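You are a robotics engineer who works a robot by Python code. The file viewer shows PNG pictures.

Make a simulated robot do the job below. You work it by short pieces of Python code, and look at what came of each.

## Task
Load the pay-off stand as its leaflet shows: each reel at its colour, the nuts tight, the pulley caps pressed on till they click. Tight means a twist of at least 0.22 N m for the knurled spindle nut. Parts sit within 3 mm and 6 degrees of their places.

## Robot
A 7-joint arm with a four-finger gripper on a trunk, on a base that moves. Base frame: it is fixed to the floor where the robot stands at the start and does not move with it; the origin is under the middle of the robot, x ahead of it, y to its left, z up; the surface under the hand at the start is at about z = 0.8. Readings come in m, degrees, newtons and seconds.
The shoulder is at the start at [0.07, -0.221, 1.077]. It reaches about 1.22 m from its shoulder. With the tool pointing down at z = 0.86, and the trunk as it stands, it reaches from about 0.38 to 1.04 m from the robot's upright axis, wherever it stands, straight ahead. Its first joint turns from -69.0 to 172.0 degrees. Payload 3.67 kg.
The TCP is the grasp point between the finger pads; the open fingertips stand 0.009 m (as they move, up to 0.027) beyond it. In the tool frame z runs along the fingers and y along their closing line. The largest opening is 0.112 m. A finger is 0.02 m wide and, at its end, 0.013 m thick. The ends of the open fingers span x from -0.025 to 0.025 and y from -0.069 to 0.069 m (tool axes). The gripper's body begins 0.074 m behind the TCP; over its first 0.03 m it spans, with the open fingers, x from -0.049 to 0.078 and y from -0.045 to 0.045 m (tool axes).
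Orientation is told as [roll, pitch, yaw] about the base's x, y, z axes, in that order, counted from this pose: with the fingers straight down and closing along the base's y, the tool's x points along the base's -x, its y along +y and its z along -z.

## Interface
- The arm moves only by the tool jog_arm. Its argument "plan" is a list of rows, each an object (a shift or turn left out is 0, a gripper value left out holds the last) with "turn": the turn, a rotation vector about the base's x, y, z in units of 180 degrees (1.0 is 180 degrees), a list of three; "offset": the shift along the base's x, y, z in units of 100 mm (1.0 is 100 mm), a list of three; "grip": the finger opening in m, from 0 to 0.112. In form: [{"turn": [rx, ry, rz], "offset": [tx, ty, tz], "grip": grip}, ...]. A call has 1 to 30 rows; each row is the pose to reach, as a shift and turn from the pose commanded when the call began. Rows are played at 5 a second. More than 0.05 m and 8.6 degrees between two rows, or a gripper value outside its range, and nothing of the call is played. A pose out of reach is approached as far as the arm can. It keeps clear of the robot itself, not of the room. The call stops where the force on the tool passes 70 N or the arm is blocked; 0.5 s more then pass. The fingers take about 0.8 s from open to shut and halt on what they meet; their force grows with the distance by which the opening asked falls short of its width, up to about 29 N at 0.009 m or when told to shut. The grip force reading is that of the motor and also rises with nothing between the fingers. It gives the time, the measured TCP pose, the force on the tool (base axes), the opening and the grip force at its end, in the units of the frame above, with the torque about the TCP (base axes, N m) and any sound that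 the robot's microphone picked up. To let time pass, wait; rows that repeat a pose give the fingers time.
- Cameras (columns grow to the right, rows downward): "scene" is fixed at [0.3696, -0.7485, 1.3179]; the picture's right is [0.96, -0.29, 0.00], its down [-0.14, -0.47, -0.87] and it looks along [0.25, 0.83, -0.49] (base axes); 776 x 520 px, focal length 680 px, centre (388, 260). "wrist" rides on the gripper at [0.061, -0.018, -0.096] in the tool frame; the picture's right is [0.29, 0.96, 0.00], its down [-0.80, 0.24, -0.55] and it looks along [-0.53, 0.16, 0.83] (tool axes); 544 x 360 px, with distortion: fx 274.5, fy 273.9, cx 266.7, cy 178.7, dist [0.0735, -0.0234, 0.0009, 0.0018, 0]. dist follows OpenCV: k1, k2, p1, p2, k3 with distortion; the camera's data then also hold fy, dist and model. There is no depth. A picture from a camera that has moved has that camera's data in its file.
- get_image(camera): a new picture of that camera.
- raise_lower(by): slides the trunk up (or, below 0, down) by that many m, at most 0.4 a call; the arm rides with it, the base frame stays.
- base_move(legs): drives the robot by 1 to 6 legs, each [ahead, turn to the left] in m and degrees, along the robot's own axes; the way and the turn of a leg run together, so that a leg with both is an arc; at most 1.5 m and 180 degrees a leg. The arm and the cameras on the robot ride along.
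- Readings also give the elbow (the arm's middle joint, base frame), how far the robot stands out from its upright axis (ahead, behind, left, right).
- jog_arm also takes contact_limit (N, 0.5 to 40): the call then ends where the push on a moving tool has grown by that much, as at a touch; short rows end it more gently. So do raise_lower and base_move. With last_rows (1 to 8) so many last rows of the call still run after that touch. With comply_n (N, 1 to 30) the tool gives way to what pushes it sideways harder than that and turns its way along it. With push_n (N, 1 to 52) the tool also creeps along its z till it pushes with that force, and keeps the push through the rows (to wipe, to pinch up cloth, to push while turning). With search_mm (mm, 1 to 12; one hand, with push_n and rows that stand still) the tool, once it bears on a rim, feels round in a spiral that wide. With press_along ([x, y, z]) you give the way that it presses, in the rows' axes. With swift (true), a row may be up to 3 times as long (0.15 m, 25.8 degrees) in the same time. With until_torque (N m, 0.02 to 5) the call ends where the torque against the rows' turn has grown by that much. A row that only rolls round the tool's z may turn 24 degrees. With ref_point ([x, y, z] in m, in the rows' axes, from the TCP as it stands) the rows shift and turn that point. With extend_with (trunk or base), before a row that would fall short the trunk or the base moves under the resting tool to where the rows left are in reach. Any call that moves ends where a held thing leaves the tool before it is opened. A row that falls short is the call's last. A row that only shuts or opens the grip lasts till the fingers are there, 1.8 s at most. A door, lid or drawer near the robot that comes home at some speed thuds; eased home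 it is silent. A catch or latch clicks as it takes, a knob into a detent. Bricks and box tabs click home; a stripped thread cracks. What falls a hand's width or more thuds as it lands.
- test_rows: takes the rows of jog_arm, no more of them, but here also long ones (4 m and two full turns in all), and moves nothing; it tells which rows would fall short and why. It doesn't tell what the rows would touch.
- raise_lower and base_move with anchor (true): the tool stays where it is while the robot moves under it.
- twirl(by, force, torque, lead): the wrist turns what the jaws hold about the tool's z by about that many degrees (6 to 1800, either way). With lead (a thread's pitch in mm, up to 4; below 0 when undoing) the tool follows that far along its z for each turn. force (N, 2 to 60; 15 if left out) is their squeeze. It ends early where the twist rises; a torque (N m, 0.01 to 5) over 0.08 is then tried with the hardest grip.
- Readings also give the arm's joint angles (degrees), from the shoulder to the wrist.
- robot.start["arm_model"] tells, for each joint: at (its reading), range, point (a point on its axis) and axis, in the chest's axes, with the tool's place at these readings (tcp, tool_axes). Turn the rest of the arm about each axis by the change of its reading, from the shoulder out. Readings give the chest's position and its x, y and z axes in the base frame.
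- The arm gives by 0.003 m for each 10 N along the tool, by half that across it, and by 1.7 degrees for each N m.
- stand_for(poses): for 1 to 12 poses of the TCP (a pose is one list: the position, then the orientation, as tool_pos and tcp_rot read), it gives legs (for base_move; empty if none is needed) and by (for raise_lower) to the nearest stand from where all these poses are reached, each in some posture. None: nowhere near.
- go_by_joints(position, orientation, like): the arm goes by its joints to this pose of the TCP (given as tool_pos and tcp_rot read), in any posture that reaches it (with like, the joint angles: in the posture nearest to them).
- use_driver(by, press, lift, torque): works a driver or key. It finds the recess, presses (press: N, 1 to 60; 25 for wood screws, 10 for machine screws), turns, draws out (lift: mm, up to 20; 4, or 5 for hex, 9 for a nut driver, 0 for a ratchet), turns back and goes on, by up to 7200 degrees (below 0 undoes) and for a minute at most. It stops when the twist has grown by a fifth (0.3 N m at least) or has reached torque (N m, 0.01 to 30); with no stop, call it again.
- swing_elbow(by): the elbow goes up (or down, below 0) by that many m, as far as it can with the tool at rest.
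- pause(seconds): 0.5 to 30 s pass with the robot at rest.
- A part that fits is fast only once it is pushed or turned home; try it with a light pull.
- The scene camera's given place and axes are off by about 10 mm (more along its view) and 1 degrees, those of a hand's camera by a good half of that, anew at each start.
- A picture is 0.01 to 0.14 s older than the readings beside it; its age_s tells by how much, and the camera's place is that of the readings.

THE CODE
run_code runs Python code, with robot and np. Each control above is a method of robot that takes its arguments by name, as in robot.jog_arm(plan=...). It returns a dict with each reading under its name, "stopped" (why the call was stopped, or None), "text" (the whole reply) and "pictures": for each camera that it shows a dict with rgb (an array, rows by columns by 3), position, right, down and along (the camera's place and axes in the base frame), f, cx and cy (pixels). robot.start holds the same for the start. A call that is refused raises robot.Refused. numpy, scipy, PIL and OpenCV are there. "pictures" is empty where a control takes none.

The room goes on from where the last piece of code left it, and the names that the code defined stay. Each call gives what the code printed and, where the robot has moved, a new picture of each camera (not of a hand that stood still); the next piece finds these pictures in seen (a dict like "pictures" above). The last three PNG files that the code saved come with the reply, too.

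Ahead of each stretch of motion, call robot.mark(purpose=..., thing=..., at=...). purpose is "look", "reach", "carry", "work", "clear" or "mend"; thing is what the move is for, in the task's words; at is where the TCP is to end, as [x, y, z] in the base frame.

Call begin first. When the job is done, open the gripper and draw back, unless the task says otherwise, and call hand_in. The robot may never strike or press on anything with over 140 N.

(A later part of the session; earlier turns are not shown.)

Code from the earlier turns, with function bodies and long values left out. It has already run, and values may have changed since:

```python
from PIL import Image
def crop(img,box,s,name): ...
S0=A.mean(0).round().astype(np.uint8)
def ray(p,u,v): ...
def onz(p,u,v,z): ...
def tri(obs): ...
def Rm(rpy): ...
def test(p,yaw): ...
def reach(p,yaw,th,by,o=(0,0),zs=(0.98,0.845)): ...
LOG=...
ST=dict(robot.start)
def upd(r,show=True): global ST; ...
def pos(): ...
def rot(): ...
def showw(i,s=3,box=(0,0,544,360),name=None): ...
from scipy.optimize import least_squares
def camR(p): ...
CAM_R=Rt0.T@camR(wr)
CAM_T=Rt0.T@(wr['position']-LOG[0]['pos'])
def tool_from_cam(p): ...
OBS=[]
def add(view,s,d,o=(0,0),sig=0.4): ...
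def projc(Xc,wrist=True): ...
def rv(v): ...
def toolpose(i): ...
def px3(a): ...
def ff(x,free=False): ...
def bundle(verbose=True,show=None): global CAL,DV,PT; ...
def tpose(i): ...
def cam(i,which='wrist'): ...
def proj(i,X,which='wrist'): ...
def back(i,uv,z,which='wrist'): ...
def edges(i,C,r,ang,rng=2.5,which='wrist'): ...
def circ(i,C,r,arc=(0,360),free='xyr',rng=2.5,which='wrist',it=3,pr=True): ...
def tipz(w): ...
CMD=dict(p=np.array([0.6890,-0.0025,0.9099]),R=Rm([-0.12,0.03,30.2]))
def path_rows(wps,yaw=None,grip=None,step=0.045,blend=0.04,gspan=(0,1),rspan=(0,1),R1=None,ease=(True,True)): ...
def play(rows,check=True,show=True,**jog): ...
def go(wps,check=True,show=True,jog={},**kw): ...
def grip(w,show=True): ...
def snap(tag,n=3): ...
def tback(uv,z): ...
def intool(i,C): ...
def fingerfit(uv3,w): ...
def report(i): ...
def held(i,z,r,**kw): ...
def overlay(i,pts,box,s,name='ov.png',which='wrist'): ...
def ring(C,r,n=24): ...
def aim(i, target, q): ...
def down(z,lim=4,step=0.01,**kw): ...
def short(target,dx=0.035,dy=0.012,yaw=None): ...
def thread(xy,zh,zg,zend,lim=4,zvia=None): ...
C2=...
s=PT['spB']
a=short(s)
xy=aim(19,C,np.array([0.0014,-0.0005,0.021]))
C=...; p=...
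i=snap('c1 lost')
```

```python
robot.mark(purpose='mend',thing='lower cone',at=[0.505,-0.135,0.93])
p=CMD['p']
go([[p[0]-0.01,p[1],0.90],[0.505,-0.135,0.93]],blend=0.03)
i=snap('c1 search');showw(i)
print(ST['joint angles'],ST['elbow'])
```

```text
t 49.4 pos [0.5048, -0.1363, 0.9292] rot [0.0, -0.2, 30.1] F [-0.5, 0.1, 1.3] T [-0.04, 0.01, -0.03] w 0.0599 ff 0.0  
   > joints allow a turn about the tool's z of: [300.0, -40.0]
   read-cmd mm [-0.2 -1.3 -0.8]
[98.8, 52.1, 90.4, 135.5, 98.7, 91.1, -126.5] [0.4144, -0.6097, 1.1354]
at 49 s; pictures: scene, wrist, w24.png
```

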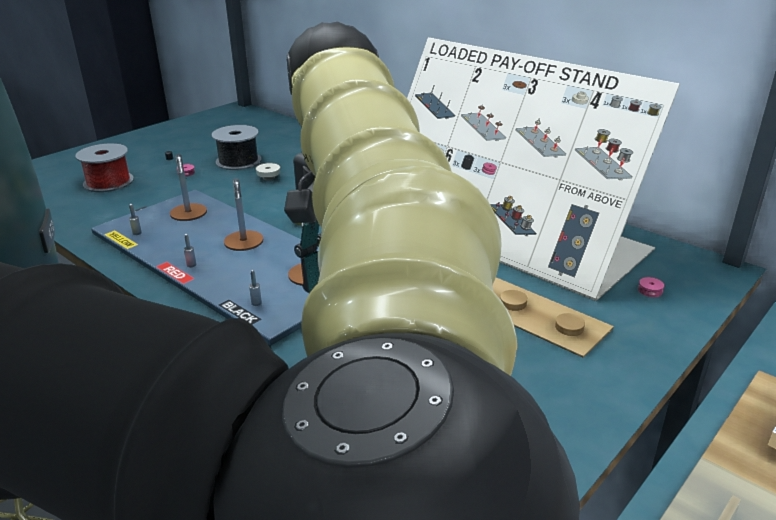

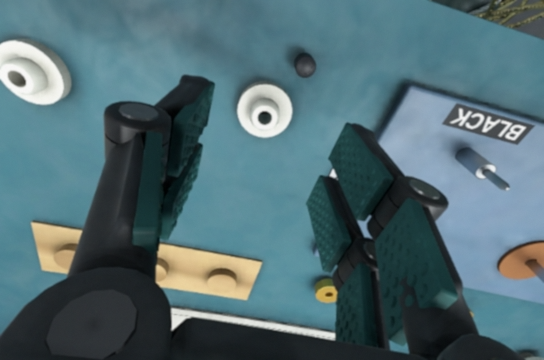

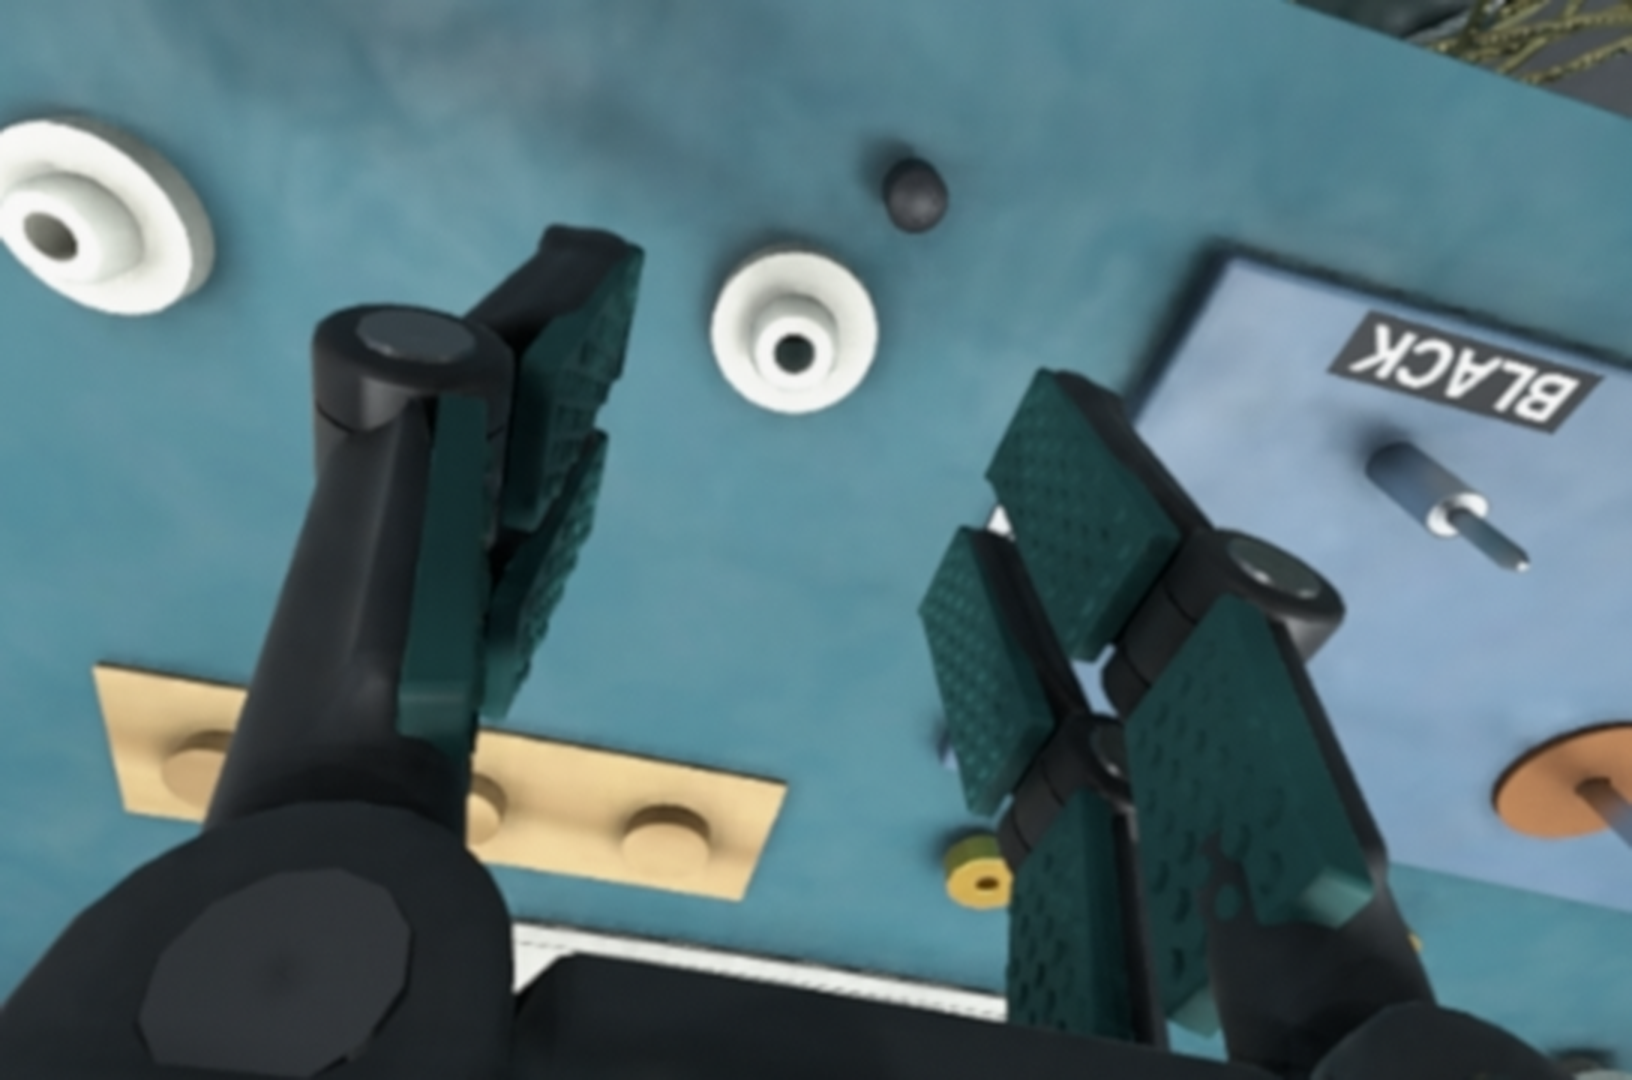

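```python
add(24,3,dict(c2=(50,236),cap1=(916,200),pB=(1523,566),FR=(1230,257),cd1=(788,783),cd2=(743,899),n2=(987,883)))
add(22,3,dict(tabR=(1430,292),cd1=(951,734),cd2=(862,903),pk2=(1553,924)))
bundle(show=['c2','cap1','pB','pR','pY','spY','spR','spB','FR','c3','pk1']);report(24)
c=back(24,px3([(794,354)]),0.8212)[0];print(c)
C,r=circ(24,c,0.0053)
for z in (0.809,0.811,0.813): circ(24,[*C[:2],z],0.022,arc=(-60,150))
circ(24,[*C[:2],0.811],0.022,free='xyz')
circ(24,PT['c2'],0.0053);circ(24,[*PT['c2'][:2],0.811],0.022,free='xyz')
circ(24,[*PT['pB'][:2],0.84],0.0065,rng=4)
crop(S0,(455,385,515,445),14,'a.png');crop(LOG[24]['wrist']['rgb'],(220,40,330,150),8,'b.png')
```

```text
res 2 tabR [ 0.15 -0.89]
  res 14 rb [-1.06  0.26]
  res s spY [-0.01 -1.03]
  res s BR [-0.3  -0.86]
  res s BL [1.25 0.16]
wrist [-0.6 -1.8  1.9] [-0.09  0.36 -0.07] scene [ 1.8 -4.1 -1.5] [-0.86 -0.17  0.47]
c2 [ 0.624  -0.2613  0.8212]
cap1 [ 0.4722 -0.1306  0.8126]
pB [0.419  0.0189 0.8617]
pR [0.3415 0.1477 0.8617]
pY [0.2637 0.2762 0.8617]
spY [0.3454 0.3253 0.9139]
spR [0.4227 0.1969 0.914 ]
spB [0.5001 0.0685 0.9139]
FR [ 0.4241 -0.065   0.8091]
c3 [0.6555 0.3378 0.8213]
pk1 [ 0.9469 -0.0986  0.8108]
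24 vis-cmd [ 0.19 -0.71 -0.03] read-cmd [-0.2 -1.3 -0.8] cam-cmd [ 0.42 -0.42 -0.35] rot [ 0.   -0.29 30.09]
[ 0.51760459 -0.12512945  0.8212    ]
  view 24 C [ 0.5176 -0.1252  0.8212] dia 10.42 inl 72 med 0.05
  view 24 C [ 0.5176 -0.1252  0.809 ] dia 44.39 inl 72 med 0.05
  view 24 C [ 0.5171 -0.1257  0.811 ] dia 43.97 inl 72 med 0.09
  view 24 C [ 0.5166 -0.1263  0.813 ] dia 43.56 inl 72 med 0.09
  view 24 C [ 0.5172 -0.1257  0.8108] dia 44.0 inl 72 med 0.08
  view 24 C [ 0.6241 -0.2613  0.8212] dia 10.57 inl 72 med 0.01
  view 24 C [ 0.6229 -0.2607  0.8107] dia 44.0 inl 55 med 0.07
  view 24 C [0.4194 0.0177 0.84  ] dia 12.64 inl 50 med 0.21
at 49 s; pictures: a.png, b.png
```

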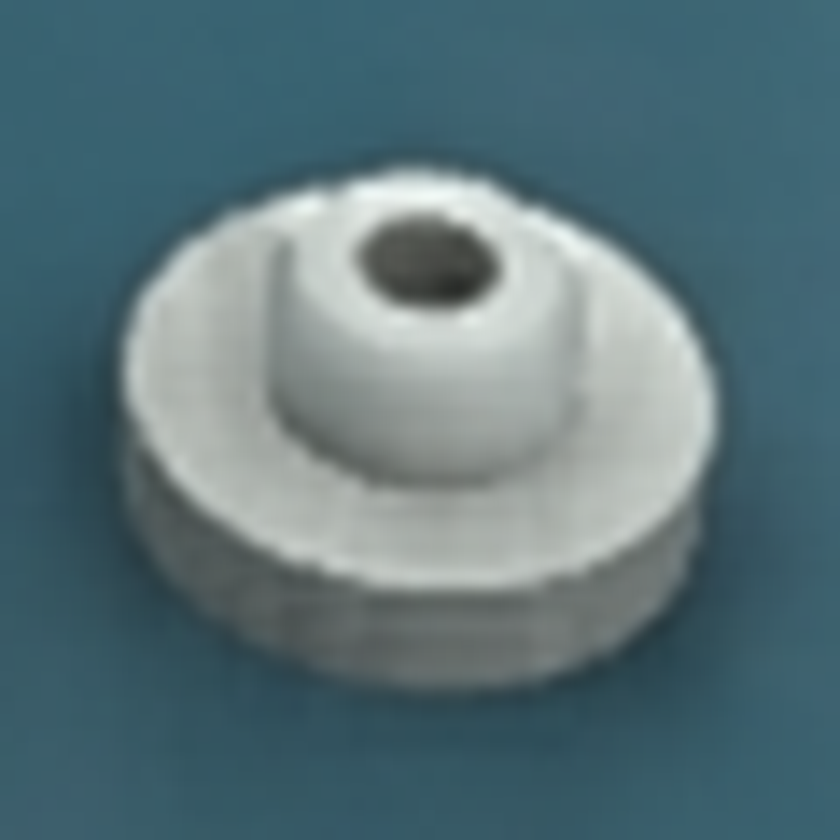

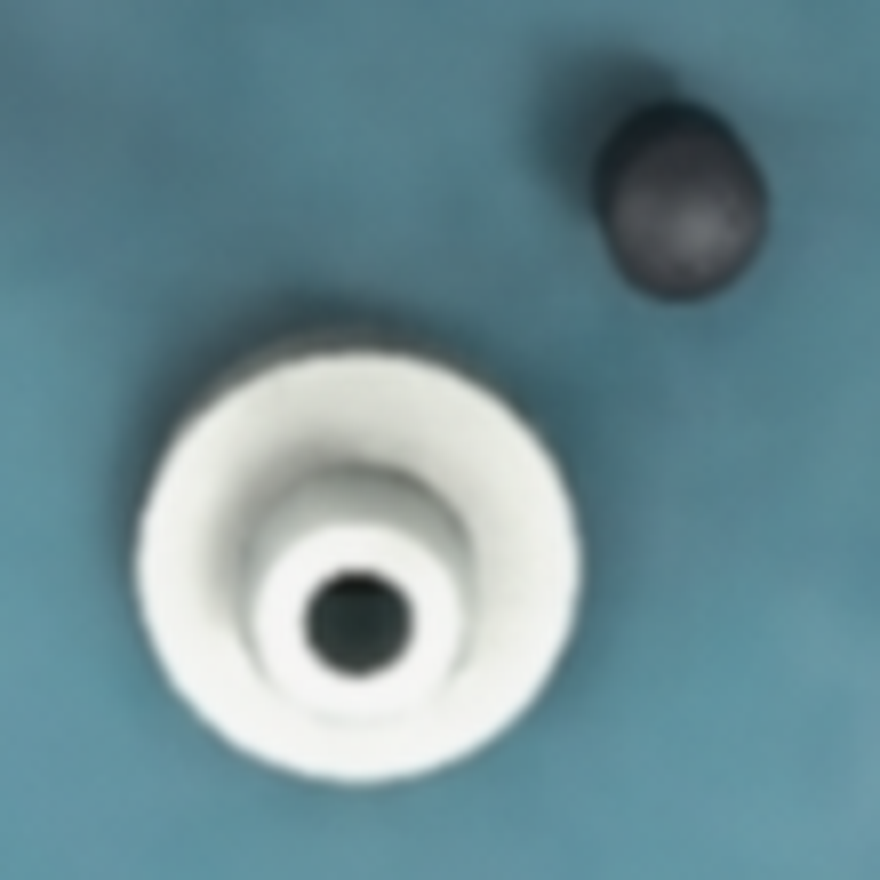

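```python
C=np.array([0.5176,-0.1252,0.8212])
xy=aim(24,C,np.array([0,0,0.017]));print(xy)
robot.mark(purpose='reach',thing='lower cone',at=[xy[0],xy[1],0.838])
go([[xy[0],xy[1],0.885],[xy[0],xy[1],0.862]],grip=0.04,step=0.03,blend=0.02)
i=snap('c1 above');showw(i)
C,r=circ(i,C,0.0053,rng=4);report(i)
q=intool(i,C);print(q*1e3)
assert abs(2*r-0.0105)<0.001 and np.abs(q[:2]).max()<0.004
xy=aim(i,C,np.array([0,0,0.017]));print(xy)
go([[xy[0],xy[1],0.852],[xy[0],xy[1],0.8385]],step=0.02)
grip(0.008)
i=snap('c1 held');q=held(i,0.0168,0.0053);held(i,0.0288,0.022);showw(i)
```

```text
[ 0.51733395 -0.12453603]
t 50.6 pos [0.5176, -0.1243, 0.8615] rot [0.2, -0.2, 30.1] F [-0.2, 0.5, 0.5] T [0.02, 0.0, 0.01] w 0.0398 ff 0.0  
   > joints allow a turn about the tool's z of: [290.0, -40.0]
   read-cmd mm [ 0.3  0.2 -0.5]
  view 25 C [ 0.5175 -0.1242  0.8212] dia 10.77 inl 72 med 0.1
25 vis-cmd [0.08 0.44 0.09] read-cmd [ 0.27  0.24 -0.5 ] cam-cmd [-0.11  0.64  0.68] rot [ 0.17 -0.12 30.16]
[ 2.53072982e-03 -2.45225129e-01  4.08897817e+01]
[ 0.51746228 -0.12466394]
t 51.5 pos [0.5166, -0.1257, 0.838] rot [0.2, -0.2, 30.1] F [0.3, -0.2, -0.7] T [-0.04, -0.03, -0.01] w 0.0398 ff 0.0  
   > joints allow a turn about the tool's z of: [290.0, -40.0]
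   read-cmd mm [-0.9 -1.  -0.5]
t 52.3 pos [0.5167, -0.1259, 0.8378] rot [0.3, -0.2, 30.1] F [-0.9, 0.1, 0.3] T [0.01, -0.02, -0.01] w 0.0205 ff 29.0  
   > mean force: [0.23, -0.05, -0.07]
   > joints allow a turn about the tool's z of: [290.0, -40.0]
   read-cmd mm [-0.8 -1.2 -0.7]
held [-0.32 -0.41 16.8 ] dia 10.77
held [-0.21  0.47 28.8 ] dia 43.29
at 52 s; pictures: scene, wrist, w25.png, w26.png
```

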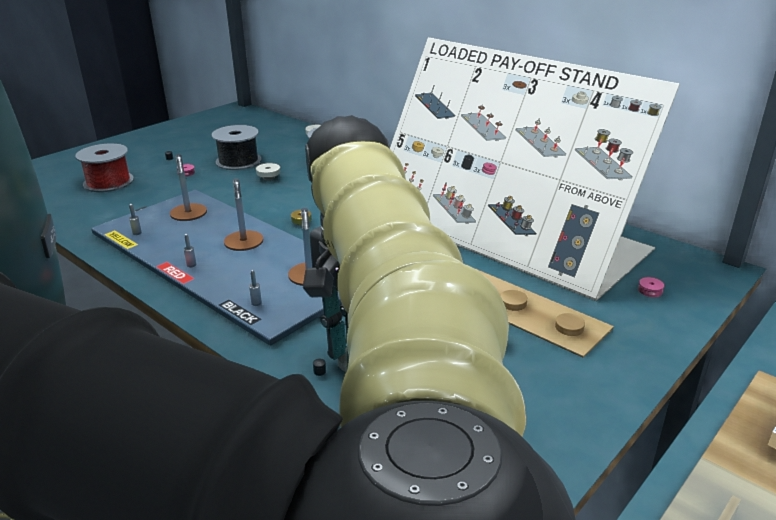

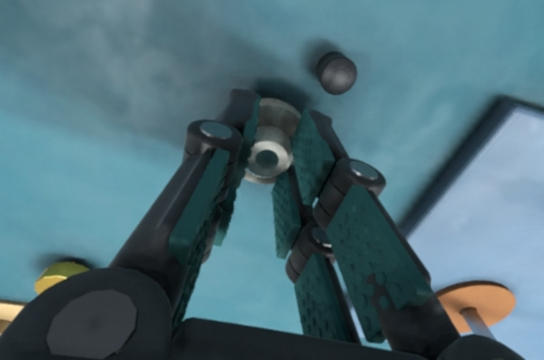

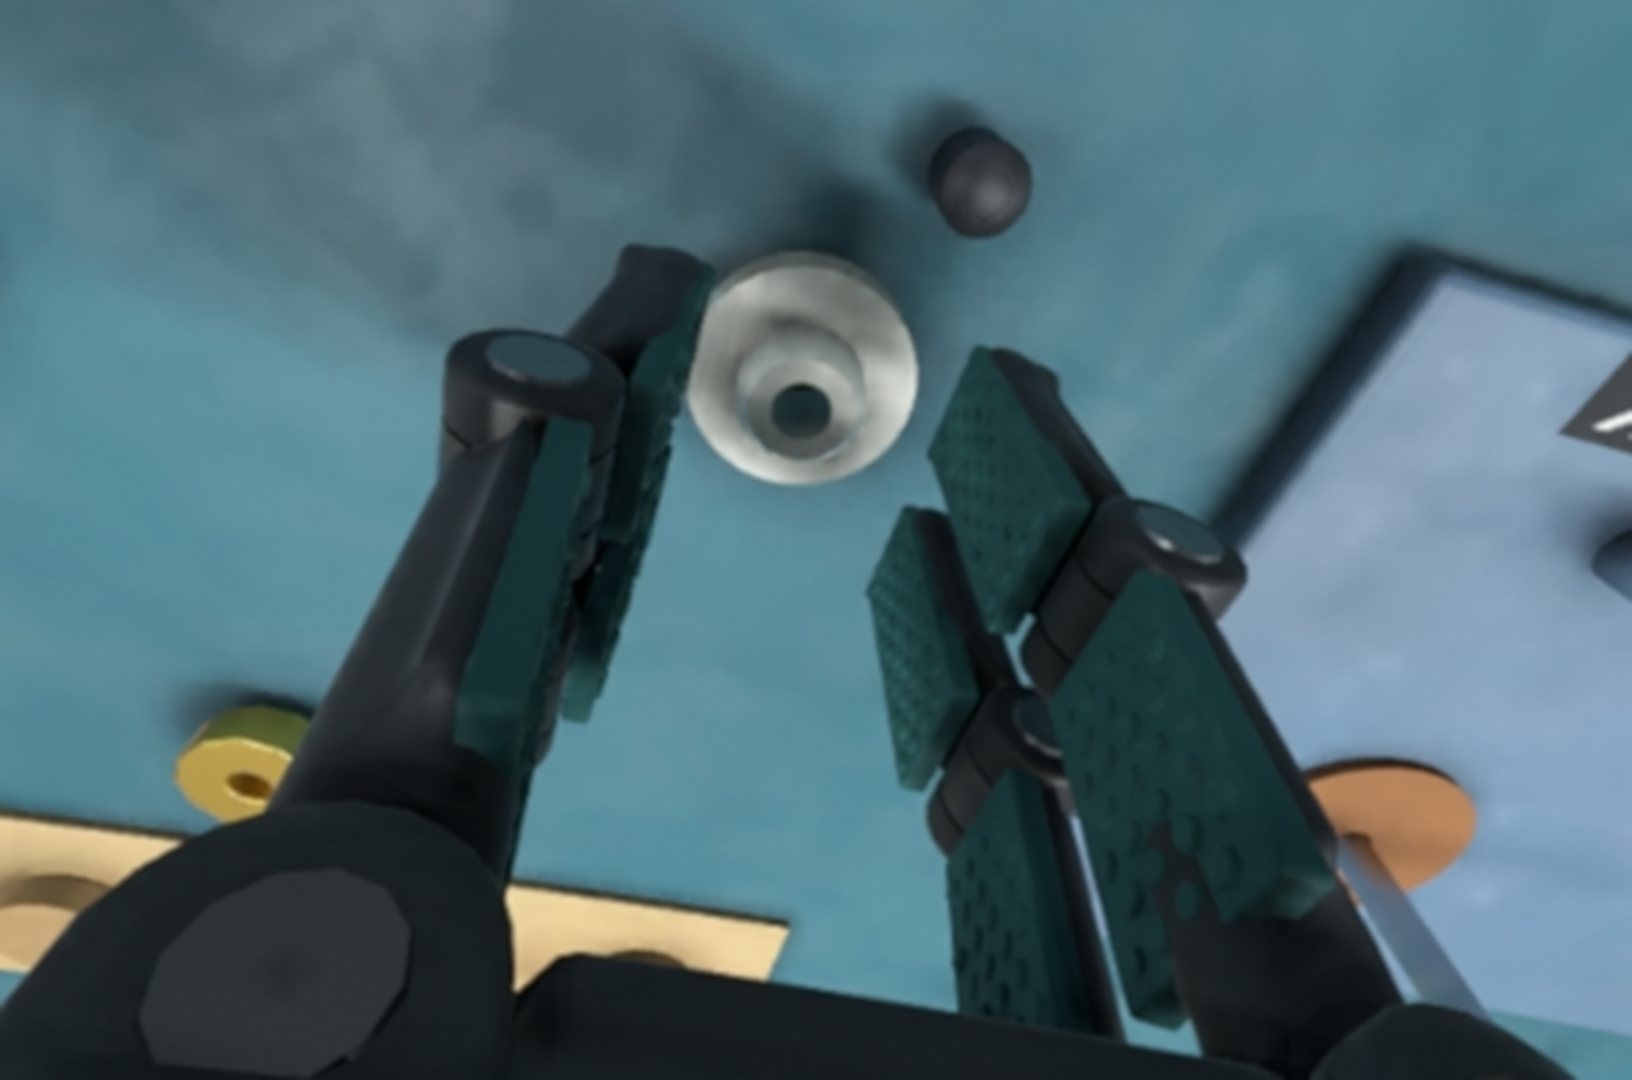

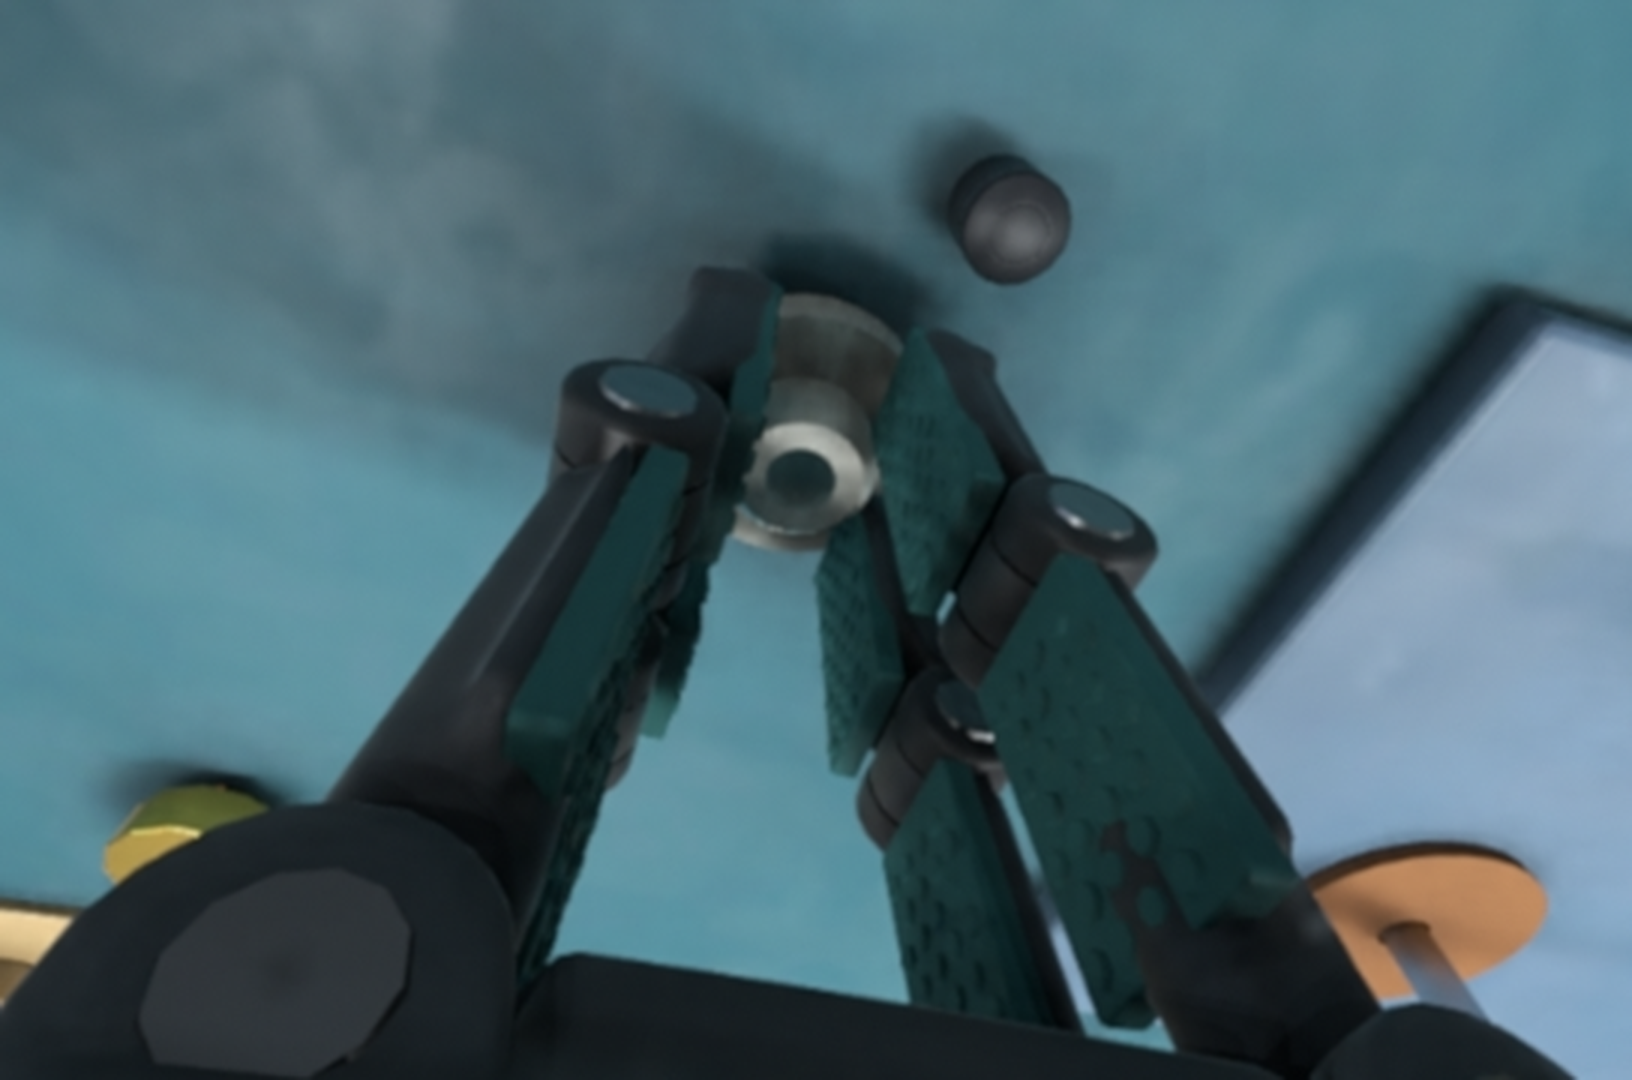

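```python
s=PT['spR'];p=CMD['p'];a=short(s,0.032,0.01)
robot.mark(purpose='carry',thing='lower cone',at=[s[0],s[1],0.85])
go([[p[0],p[1],0.90],[0.51,-0.03,0.98],[a[0],a[1],0.97]],blend=0.05)
i=snap('c1 near R');showw(i)
C,r=circ(i,s,0.0041,rng=4);q=held(i,0.0168,0.0053);report(i);print(aim(i,C,np.array([q[0],q[1],0.037])))
```

```text
t 55.2 pos [0.4534, 0.2041, 0.9695] rot [0.2, -0.2, 30.1] F [0.5, 0.1, 0.3] T [0.03, 0.0, -0.02] w 0.0205 ff 28.8  
   > joints allow a turn about the tool's z of: [320.0, -70.0]
   read-cmd mm [-2.  -0.2 -0.5]
  view 27 C [0.4224 0.197  0.914 ] dia 8.07 inl 60 med 0.09
held [-0.34 -0.42 16.8 ] dia 10.78
27 vis-cmd [-2.09 -0.26  0.51] read-cmd [-2.04 -0.16 -0.5 ] cam-cmd [-2.13 -0.35  1.52] rot [ 0.14 -0.1  30.1 ]
[0.42392304 0.19737048]
at 55 s; pictures: scene, wrist, w27.png
```

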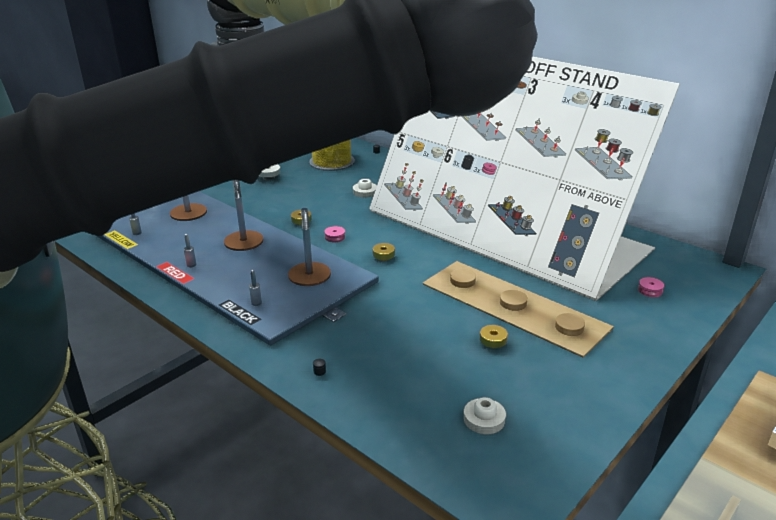

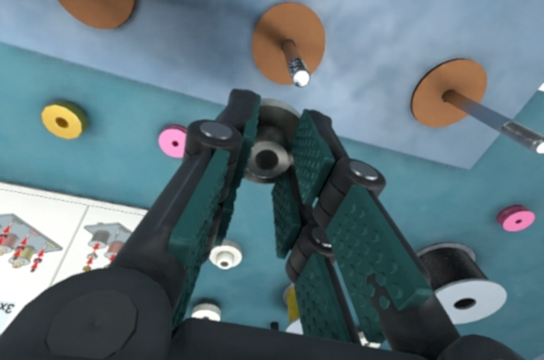

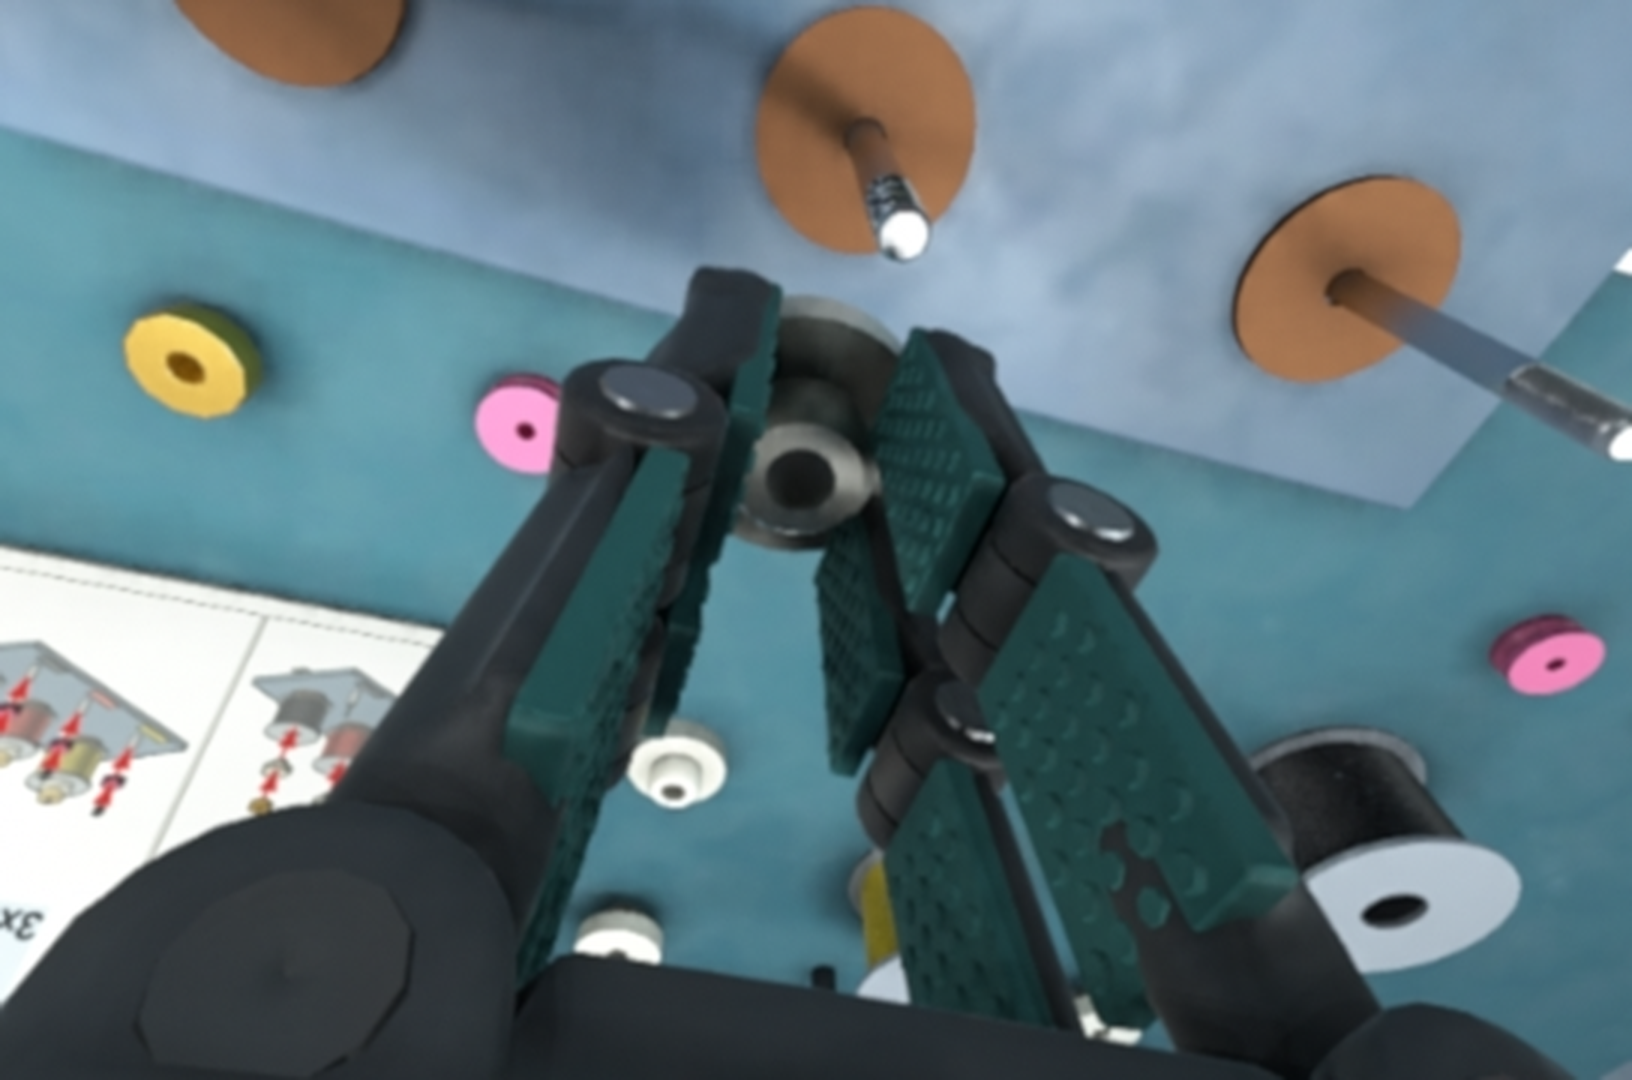

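```python
LMR={'spY':.0041,'spR':.0041,'spB':.0041,'n1':.00525,'n2':.00525,'n3':.00525,'pk1':.0027,'pk2':.0027,'pk3':.0027,'c2':.0053,'c3':.0053,'u1':.0051,'u2':.0051,'u3':.0051,'rb':.012,'rr':.012,'ry':.012}
def localize(i,pr=True,keep=True):
    DV.pop(i,None);ob=[]
    for n,r0 in LMR.items():
        o,R=cam(i);Xc=(PT[n]-o)@R
        if Xc[2]<0.03 or np.abs(Xc[:2]/Xc[2]).max()>1.05: continue
        uv=proj(i,PT[n])[0]
        if not(6<uv[0]<538 and 6<uv[1]<354): continue
        try:
            C,r=circ(i,PT[n],r0,rng=min(3,max(1.6,0.8*r0*274/Xc[2])),pr=False)
            E=edges(i,C,r,np.radians(np.arange(0,360,5)),1.5);scl=274/np.linalg.norm(Xc)
            res=np.abs(np.linalg.norm(back(i,E,C[2])[:,:2]-C[:2],axis=1)-r)*scl
        except Exception: continue
        if (res<0.35).sum()>=(52 if r0<0.02 else 40) and abs(r-r0)<0.0006 and np.linalg.norm(C-PT[n])<0.004: ob.append((n,proj(i,C)[0]))
    if len(ob)==0: print('no landmarks');return
    t,R=toolpose(i);X=np.array([PT[n] for n,_ in ob]);uv=np.array([u for _,u in ob]);Rc=CAM_R@rv(CAL[3:6])
    def f(d):
        R2=rv(d[3:])@R;o=t+d[:3]+R2@(CAM_T+CAL[:3])
        return np.r_[((projc((X-o)@(R2@Rc))-uv)/0.3).ravel(),d[:3]/0.0006,d[3:]/0.0012]
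    s=least_squares(f,np.zeros(6),loss='soft_l1',x_scale=1e-3);DV[i]=s.x
    if keep:
        OBS[:]=[o for o in OBS if o[0]!=i]
        for n,u in ob: OBS.append((i,n,u[0],u[1],0.3))
    if pr: print('loc',i,[n for n,_ in ob],'maxres px',(np.abs(s.fun[:-6]).max()*0.3).round(2));report(i)
localize(27)
for n,sp in (('dR','spR'),('dY','spY')):
    PT[n],_=circ(27,[*PT[sp][:2],0.8127],0.03);LMR[n]=0.03
q=np.array([-0.0003,-0.0004,0.037])
xy=aim(27,PT['spR'],q);print(xy)
go([[xy[0],xy[1],0.968],[xy[0],xy[1],0.957]],blend=0.012,step=0.03)
i=snap('c1 over R');localize(i);showw(i)
xy2=aim(i,PT['spR'],q);print('corr mm',(xy2-xy)*1e3)
```

```text
loc 27 ['spR', 'n2', 'pk2', 'pk3', 'c3', 'rb'] maxres px 0.6
27 vis-cmd [-1.74 -0.25  0.19] read-cmd [-2.04 -0.16 -0.5 ] cam-cmd [-2.13 -0.35  1.52] rot [ 0.08 -0.05 30.13]
  view 27 C [0.4227 0.1971 0.8127] dia 60.26 inl 61 med 0.09
  view 27 C [0.3458 0.3253 0.8127] dia 61.71 inl 54 med 0.18
[0.42400473 0.19729519]
t 56.5 pos [0.4239, 0.1951, 0.9565] rot [0.3, -0.2, 30.1] F [0.5, 0.1, 0.1] T [-0.01, 0.03, -0.01] w 0.0205 ff 28.7  
   > joints allow a turn about the tool's z of: [310.0, -70.0]
   read-cmd mm [-0.1 -2.2 -0.5]
loc 28 ['spY', 'n2', 'pk2', 'pk3', 'c3'] maxres px 0.33
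28 vis-cmd [-0.46 -1.28 -0.61] read-cmd [-0.1 -2.2 -0.5] cam-cmd [-0.58 -1.43  0.12] rot [ 0.21 -0.1  30.19]
corr mm [-1.26646094  0.94390926]
at 56 s; pictures: scene, wrist, w28.png
```

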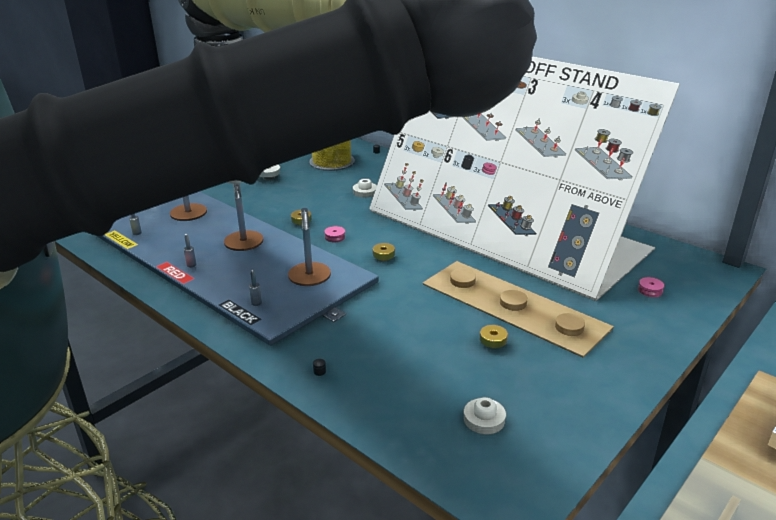

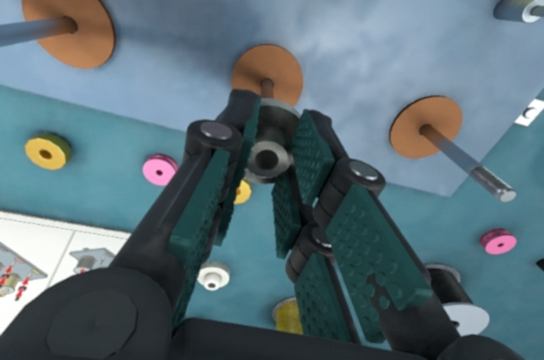

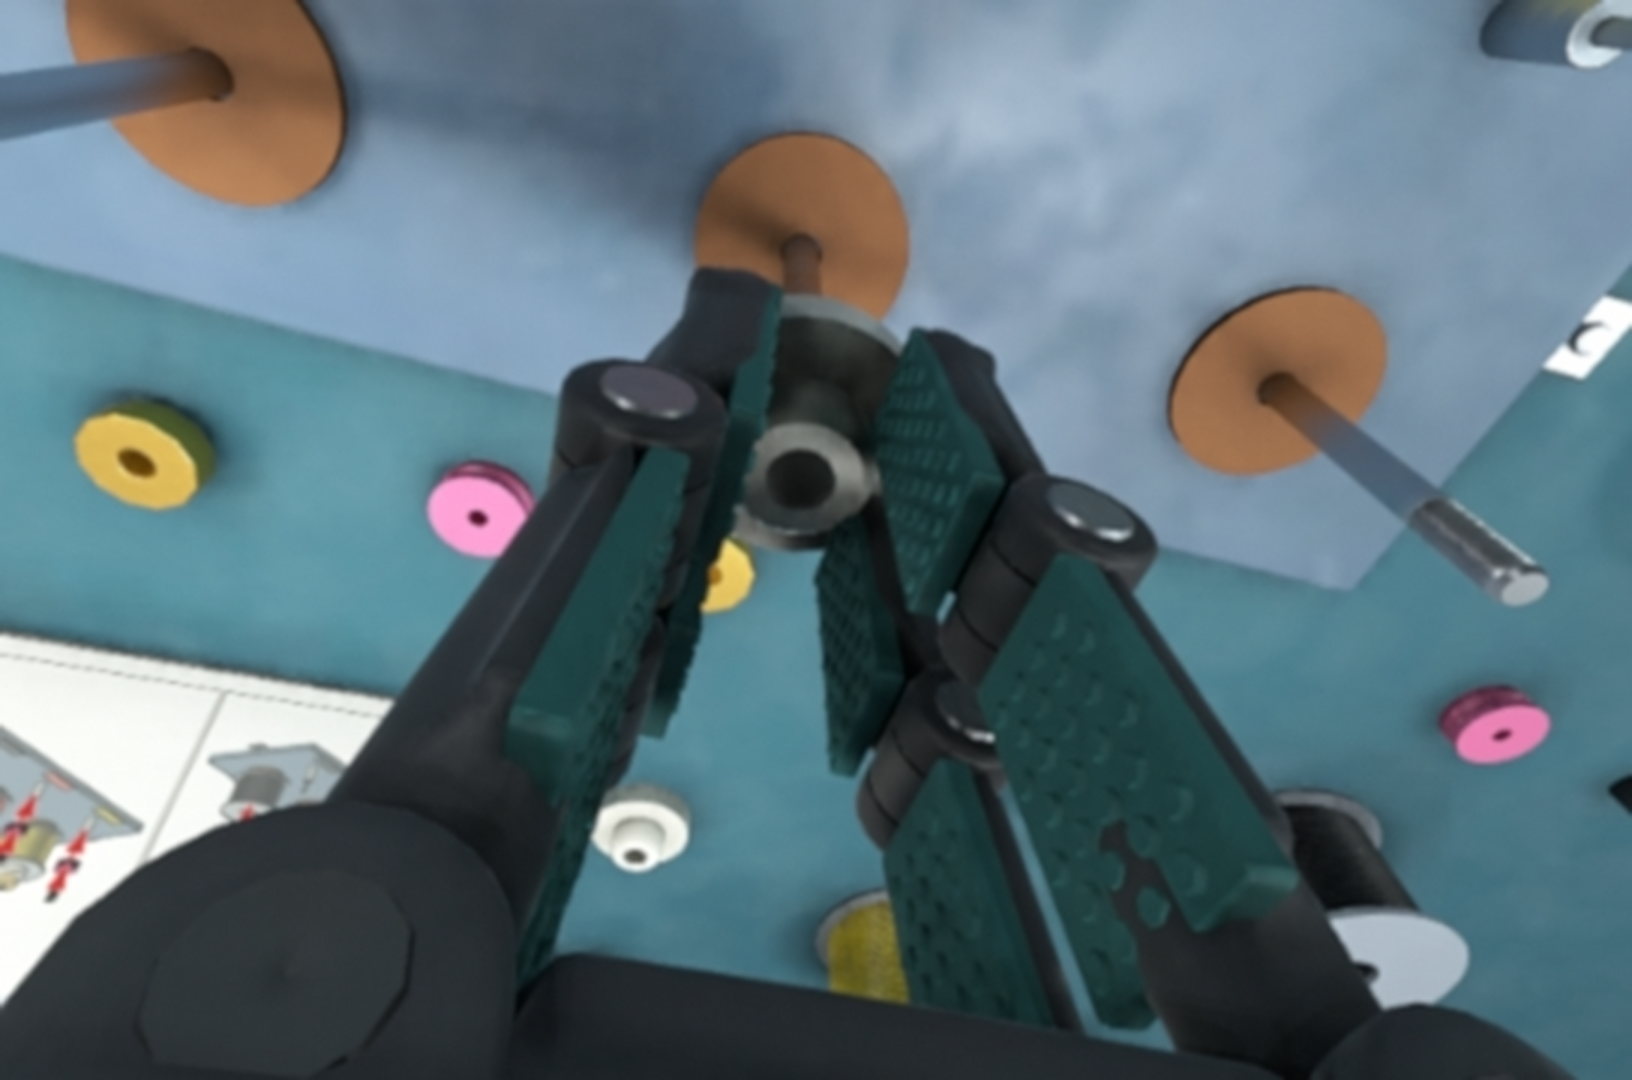

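```python
def gdown(xy,z1,z2,lim=5,step=0.006,**kw):
    # small side correction on the way to z1, then straight down to z2, all under a touch guard
    p=CMD['p'].copy();n=max(1,int(np.ceil((z1-z2)/step)))
    rows=[dict(offset=[float((xy[0]-p[0])*10),float((xy[1]-p[1])*10),float((z-p[2])*10)]) for z in np.linspace(z1,z2,n+1)]
    r=upd(robot.jog_arm(plan=rows,contact_limit=lim,**kw))
    CMD['p']=np.array([xy[0],xy[1],z2 if not r['stopped'] else pos()[2]-r['force'][2]*0.0003+0.0005])
    return r
r=gdown(xy2,0.955,0.934)
i=snap('c1 on R');showw(i)
if not r['stopped'] and np.linalg.norm(r['force'])<4:
    go([[xy2[0],xy2[1],0.856]],step=0.025)
    r=down(0.846,lim=4,step=0.005)
    i=snap('c1 seated');showw(i)
```

```text
t 57.9 pos [0.4234, 0.1965, 0.9341] rot [0.3, -0.2, 30.1] F [1.1, 0.3, 0.1] T [0.01, 0.02, 0.02] w 0.0205 ff 28.9  
   > joints allow a turn about the tool's z of: [310.0, -70.0]
t 59.4 pos [0.4224, 0.1967, 0.8535] rot [0.2, -0.2, 30.1] F [-0.4, -0.3, -1.2] T [0.01, -0.02, 0.02] w 0.0205 ff 28.7  
   > joints allow a turn about the tool's z of: [270.0, -70.0]
   read-cmd mm [-0.3 -1.5 -2.5]
t 60.4 pos [0.4224, 0.1967, 0.8531] rot [0.2, -0.2, 30.1] F [-0.6, -0.2, 0.8] T [-0.01, 0.01, 0.0] w 0.0205 ff 28.5 STOP stopped in row 3: the force on the tool changed by as much as was asked; the commanded pose now lies on the row's line, as far along as the tool got
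   > joints allow a turn about the tool's z of: [270.0, -70.0]
   > stopped in row 3: the force on the tool changed by as much as was asked; the commanded pose now lies on the row's line, as far along as the tool got
   read-cmd mm [-0.3 -1.5  0.2]
at 60 s; pictures: scene, wrist, w29.png, w30.png
```

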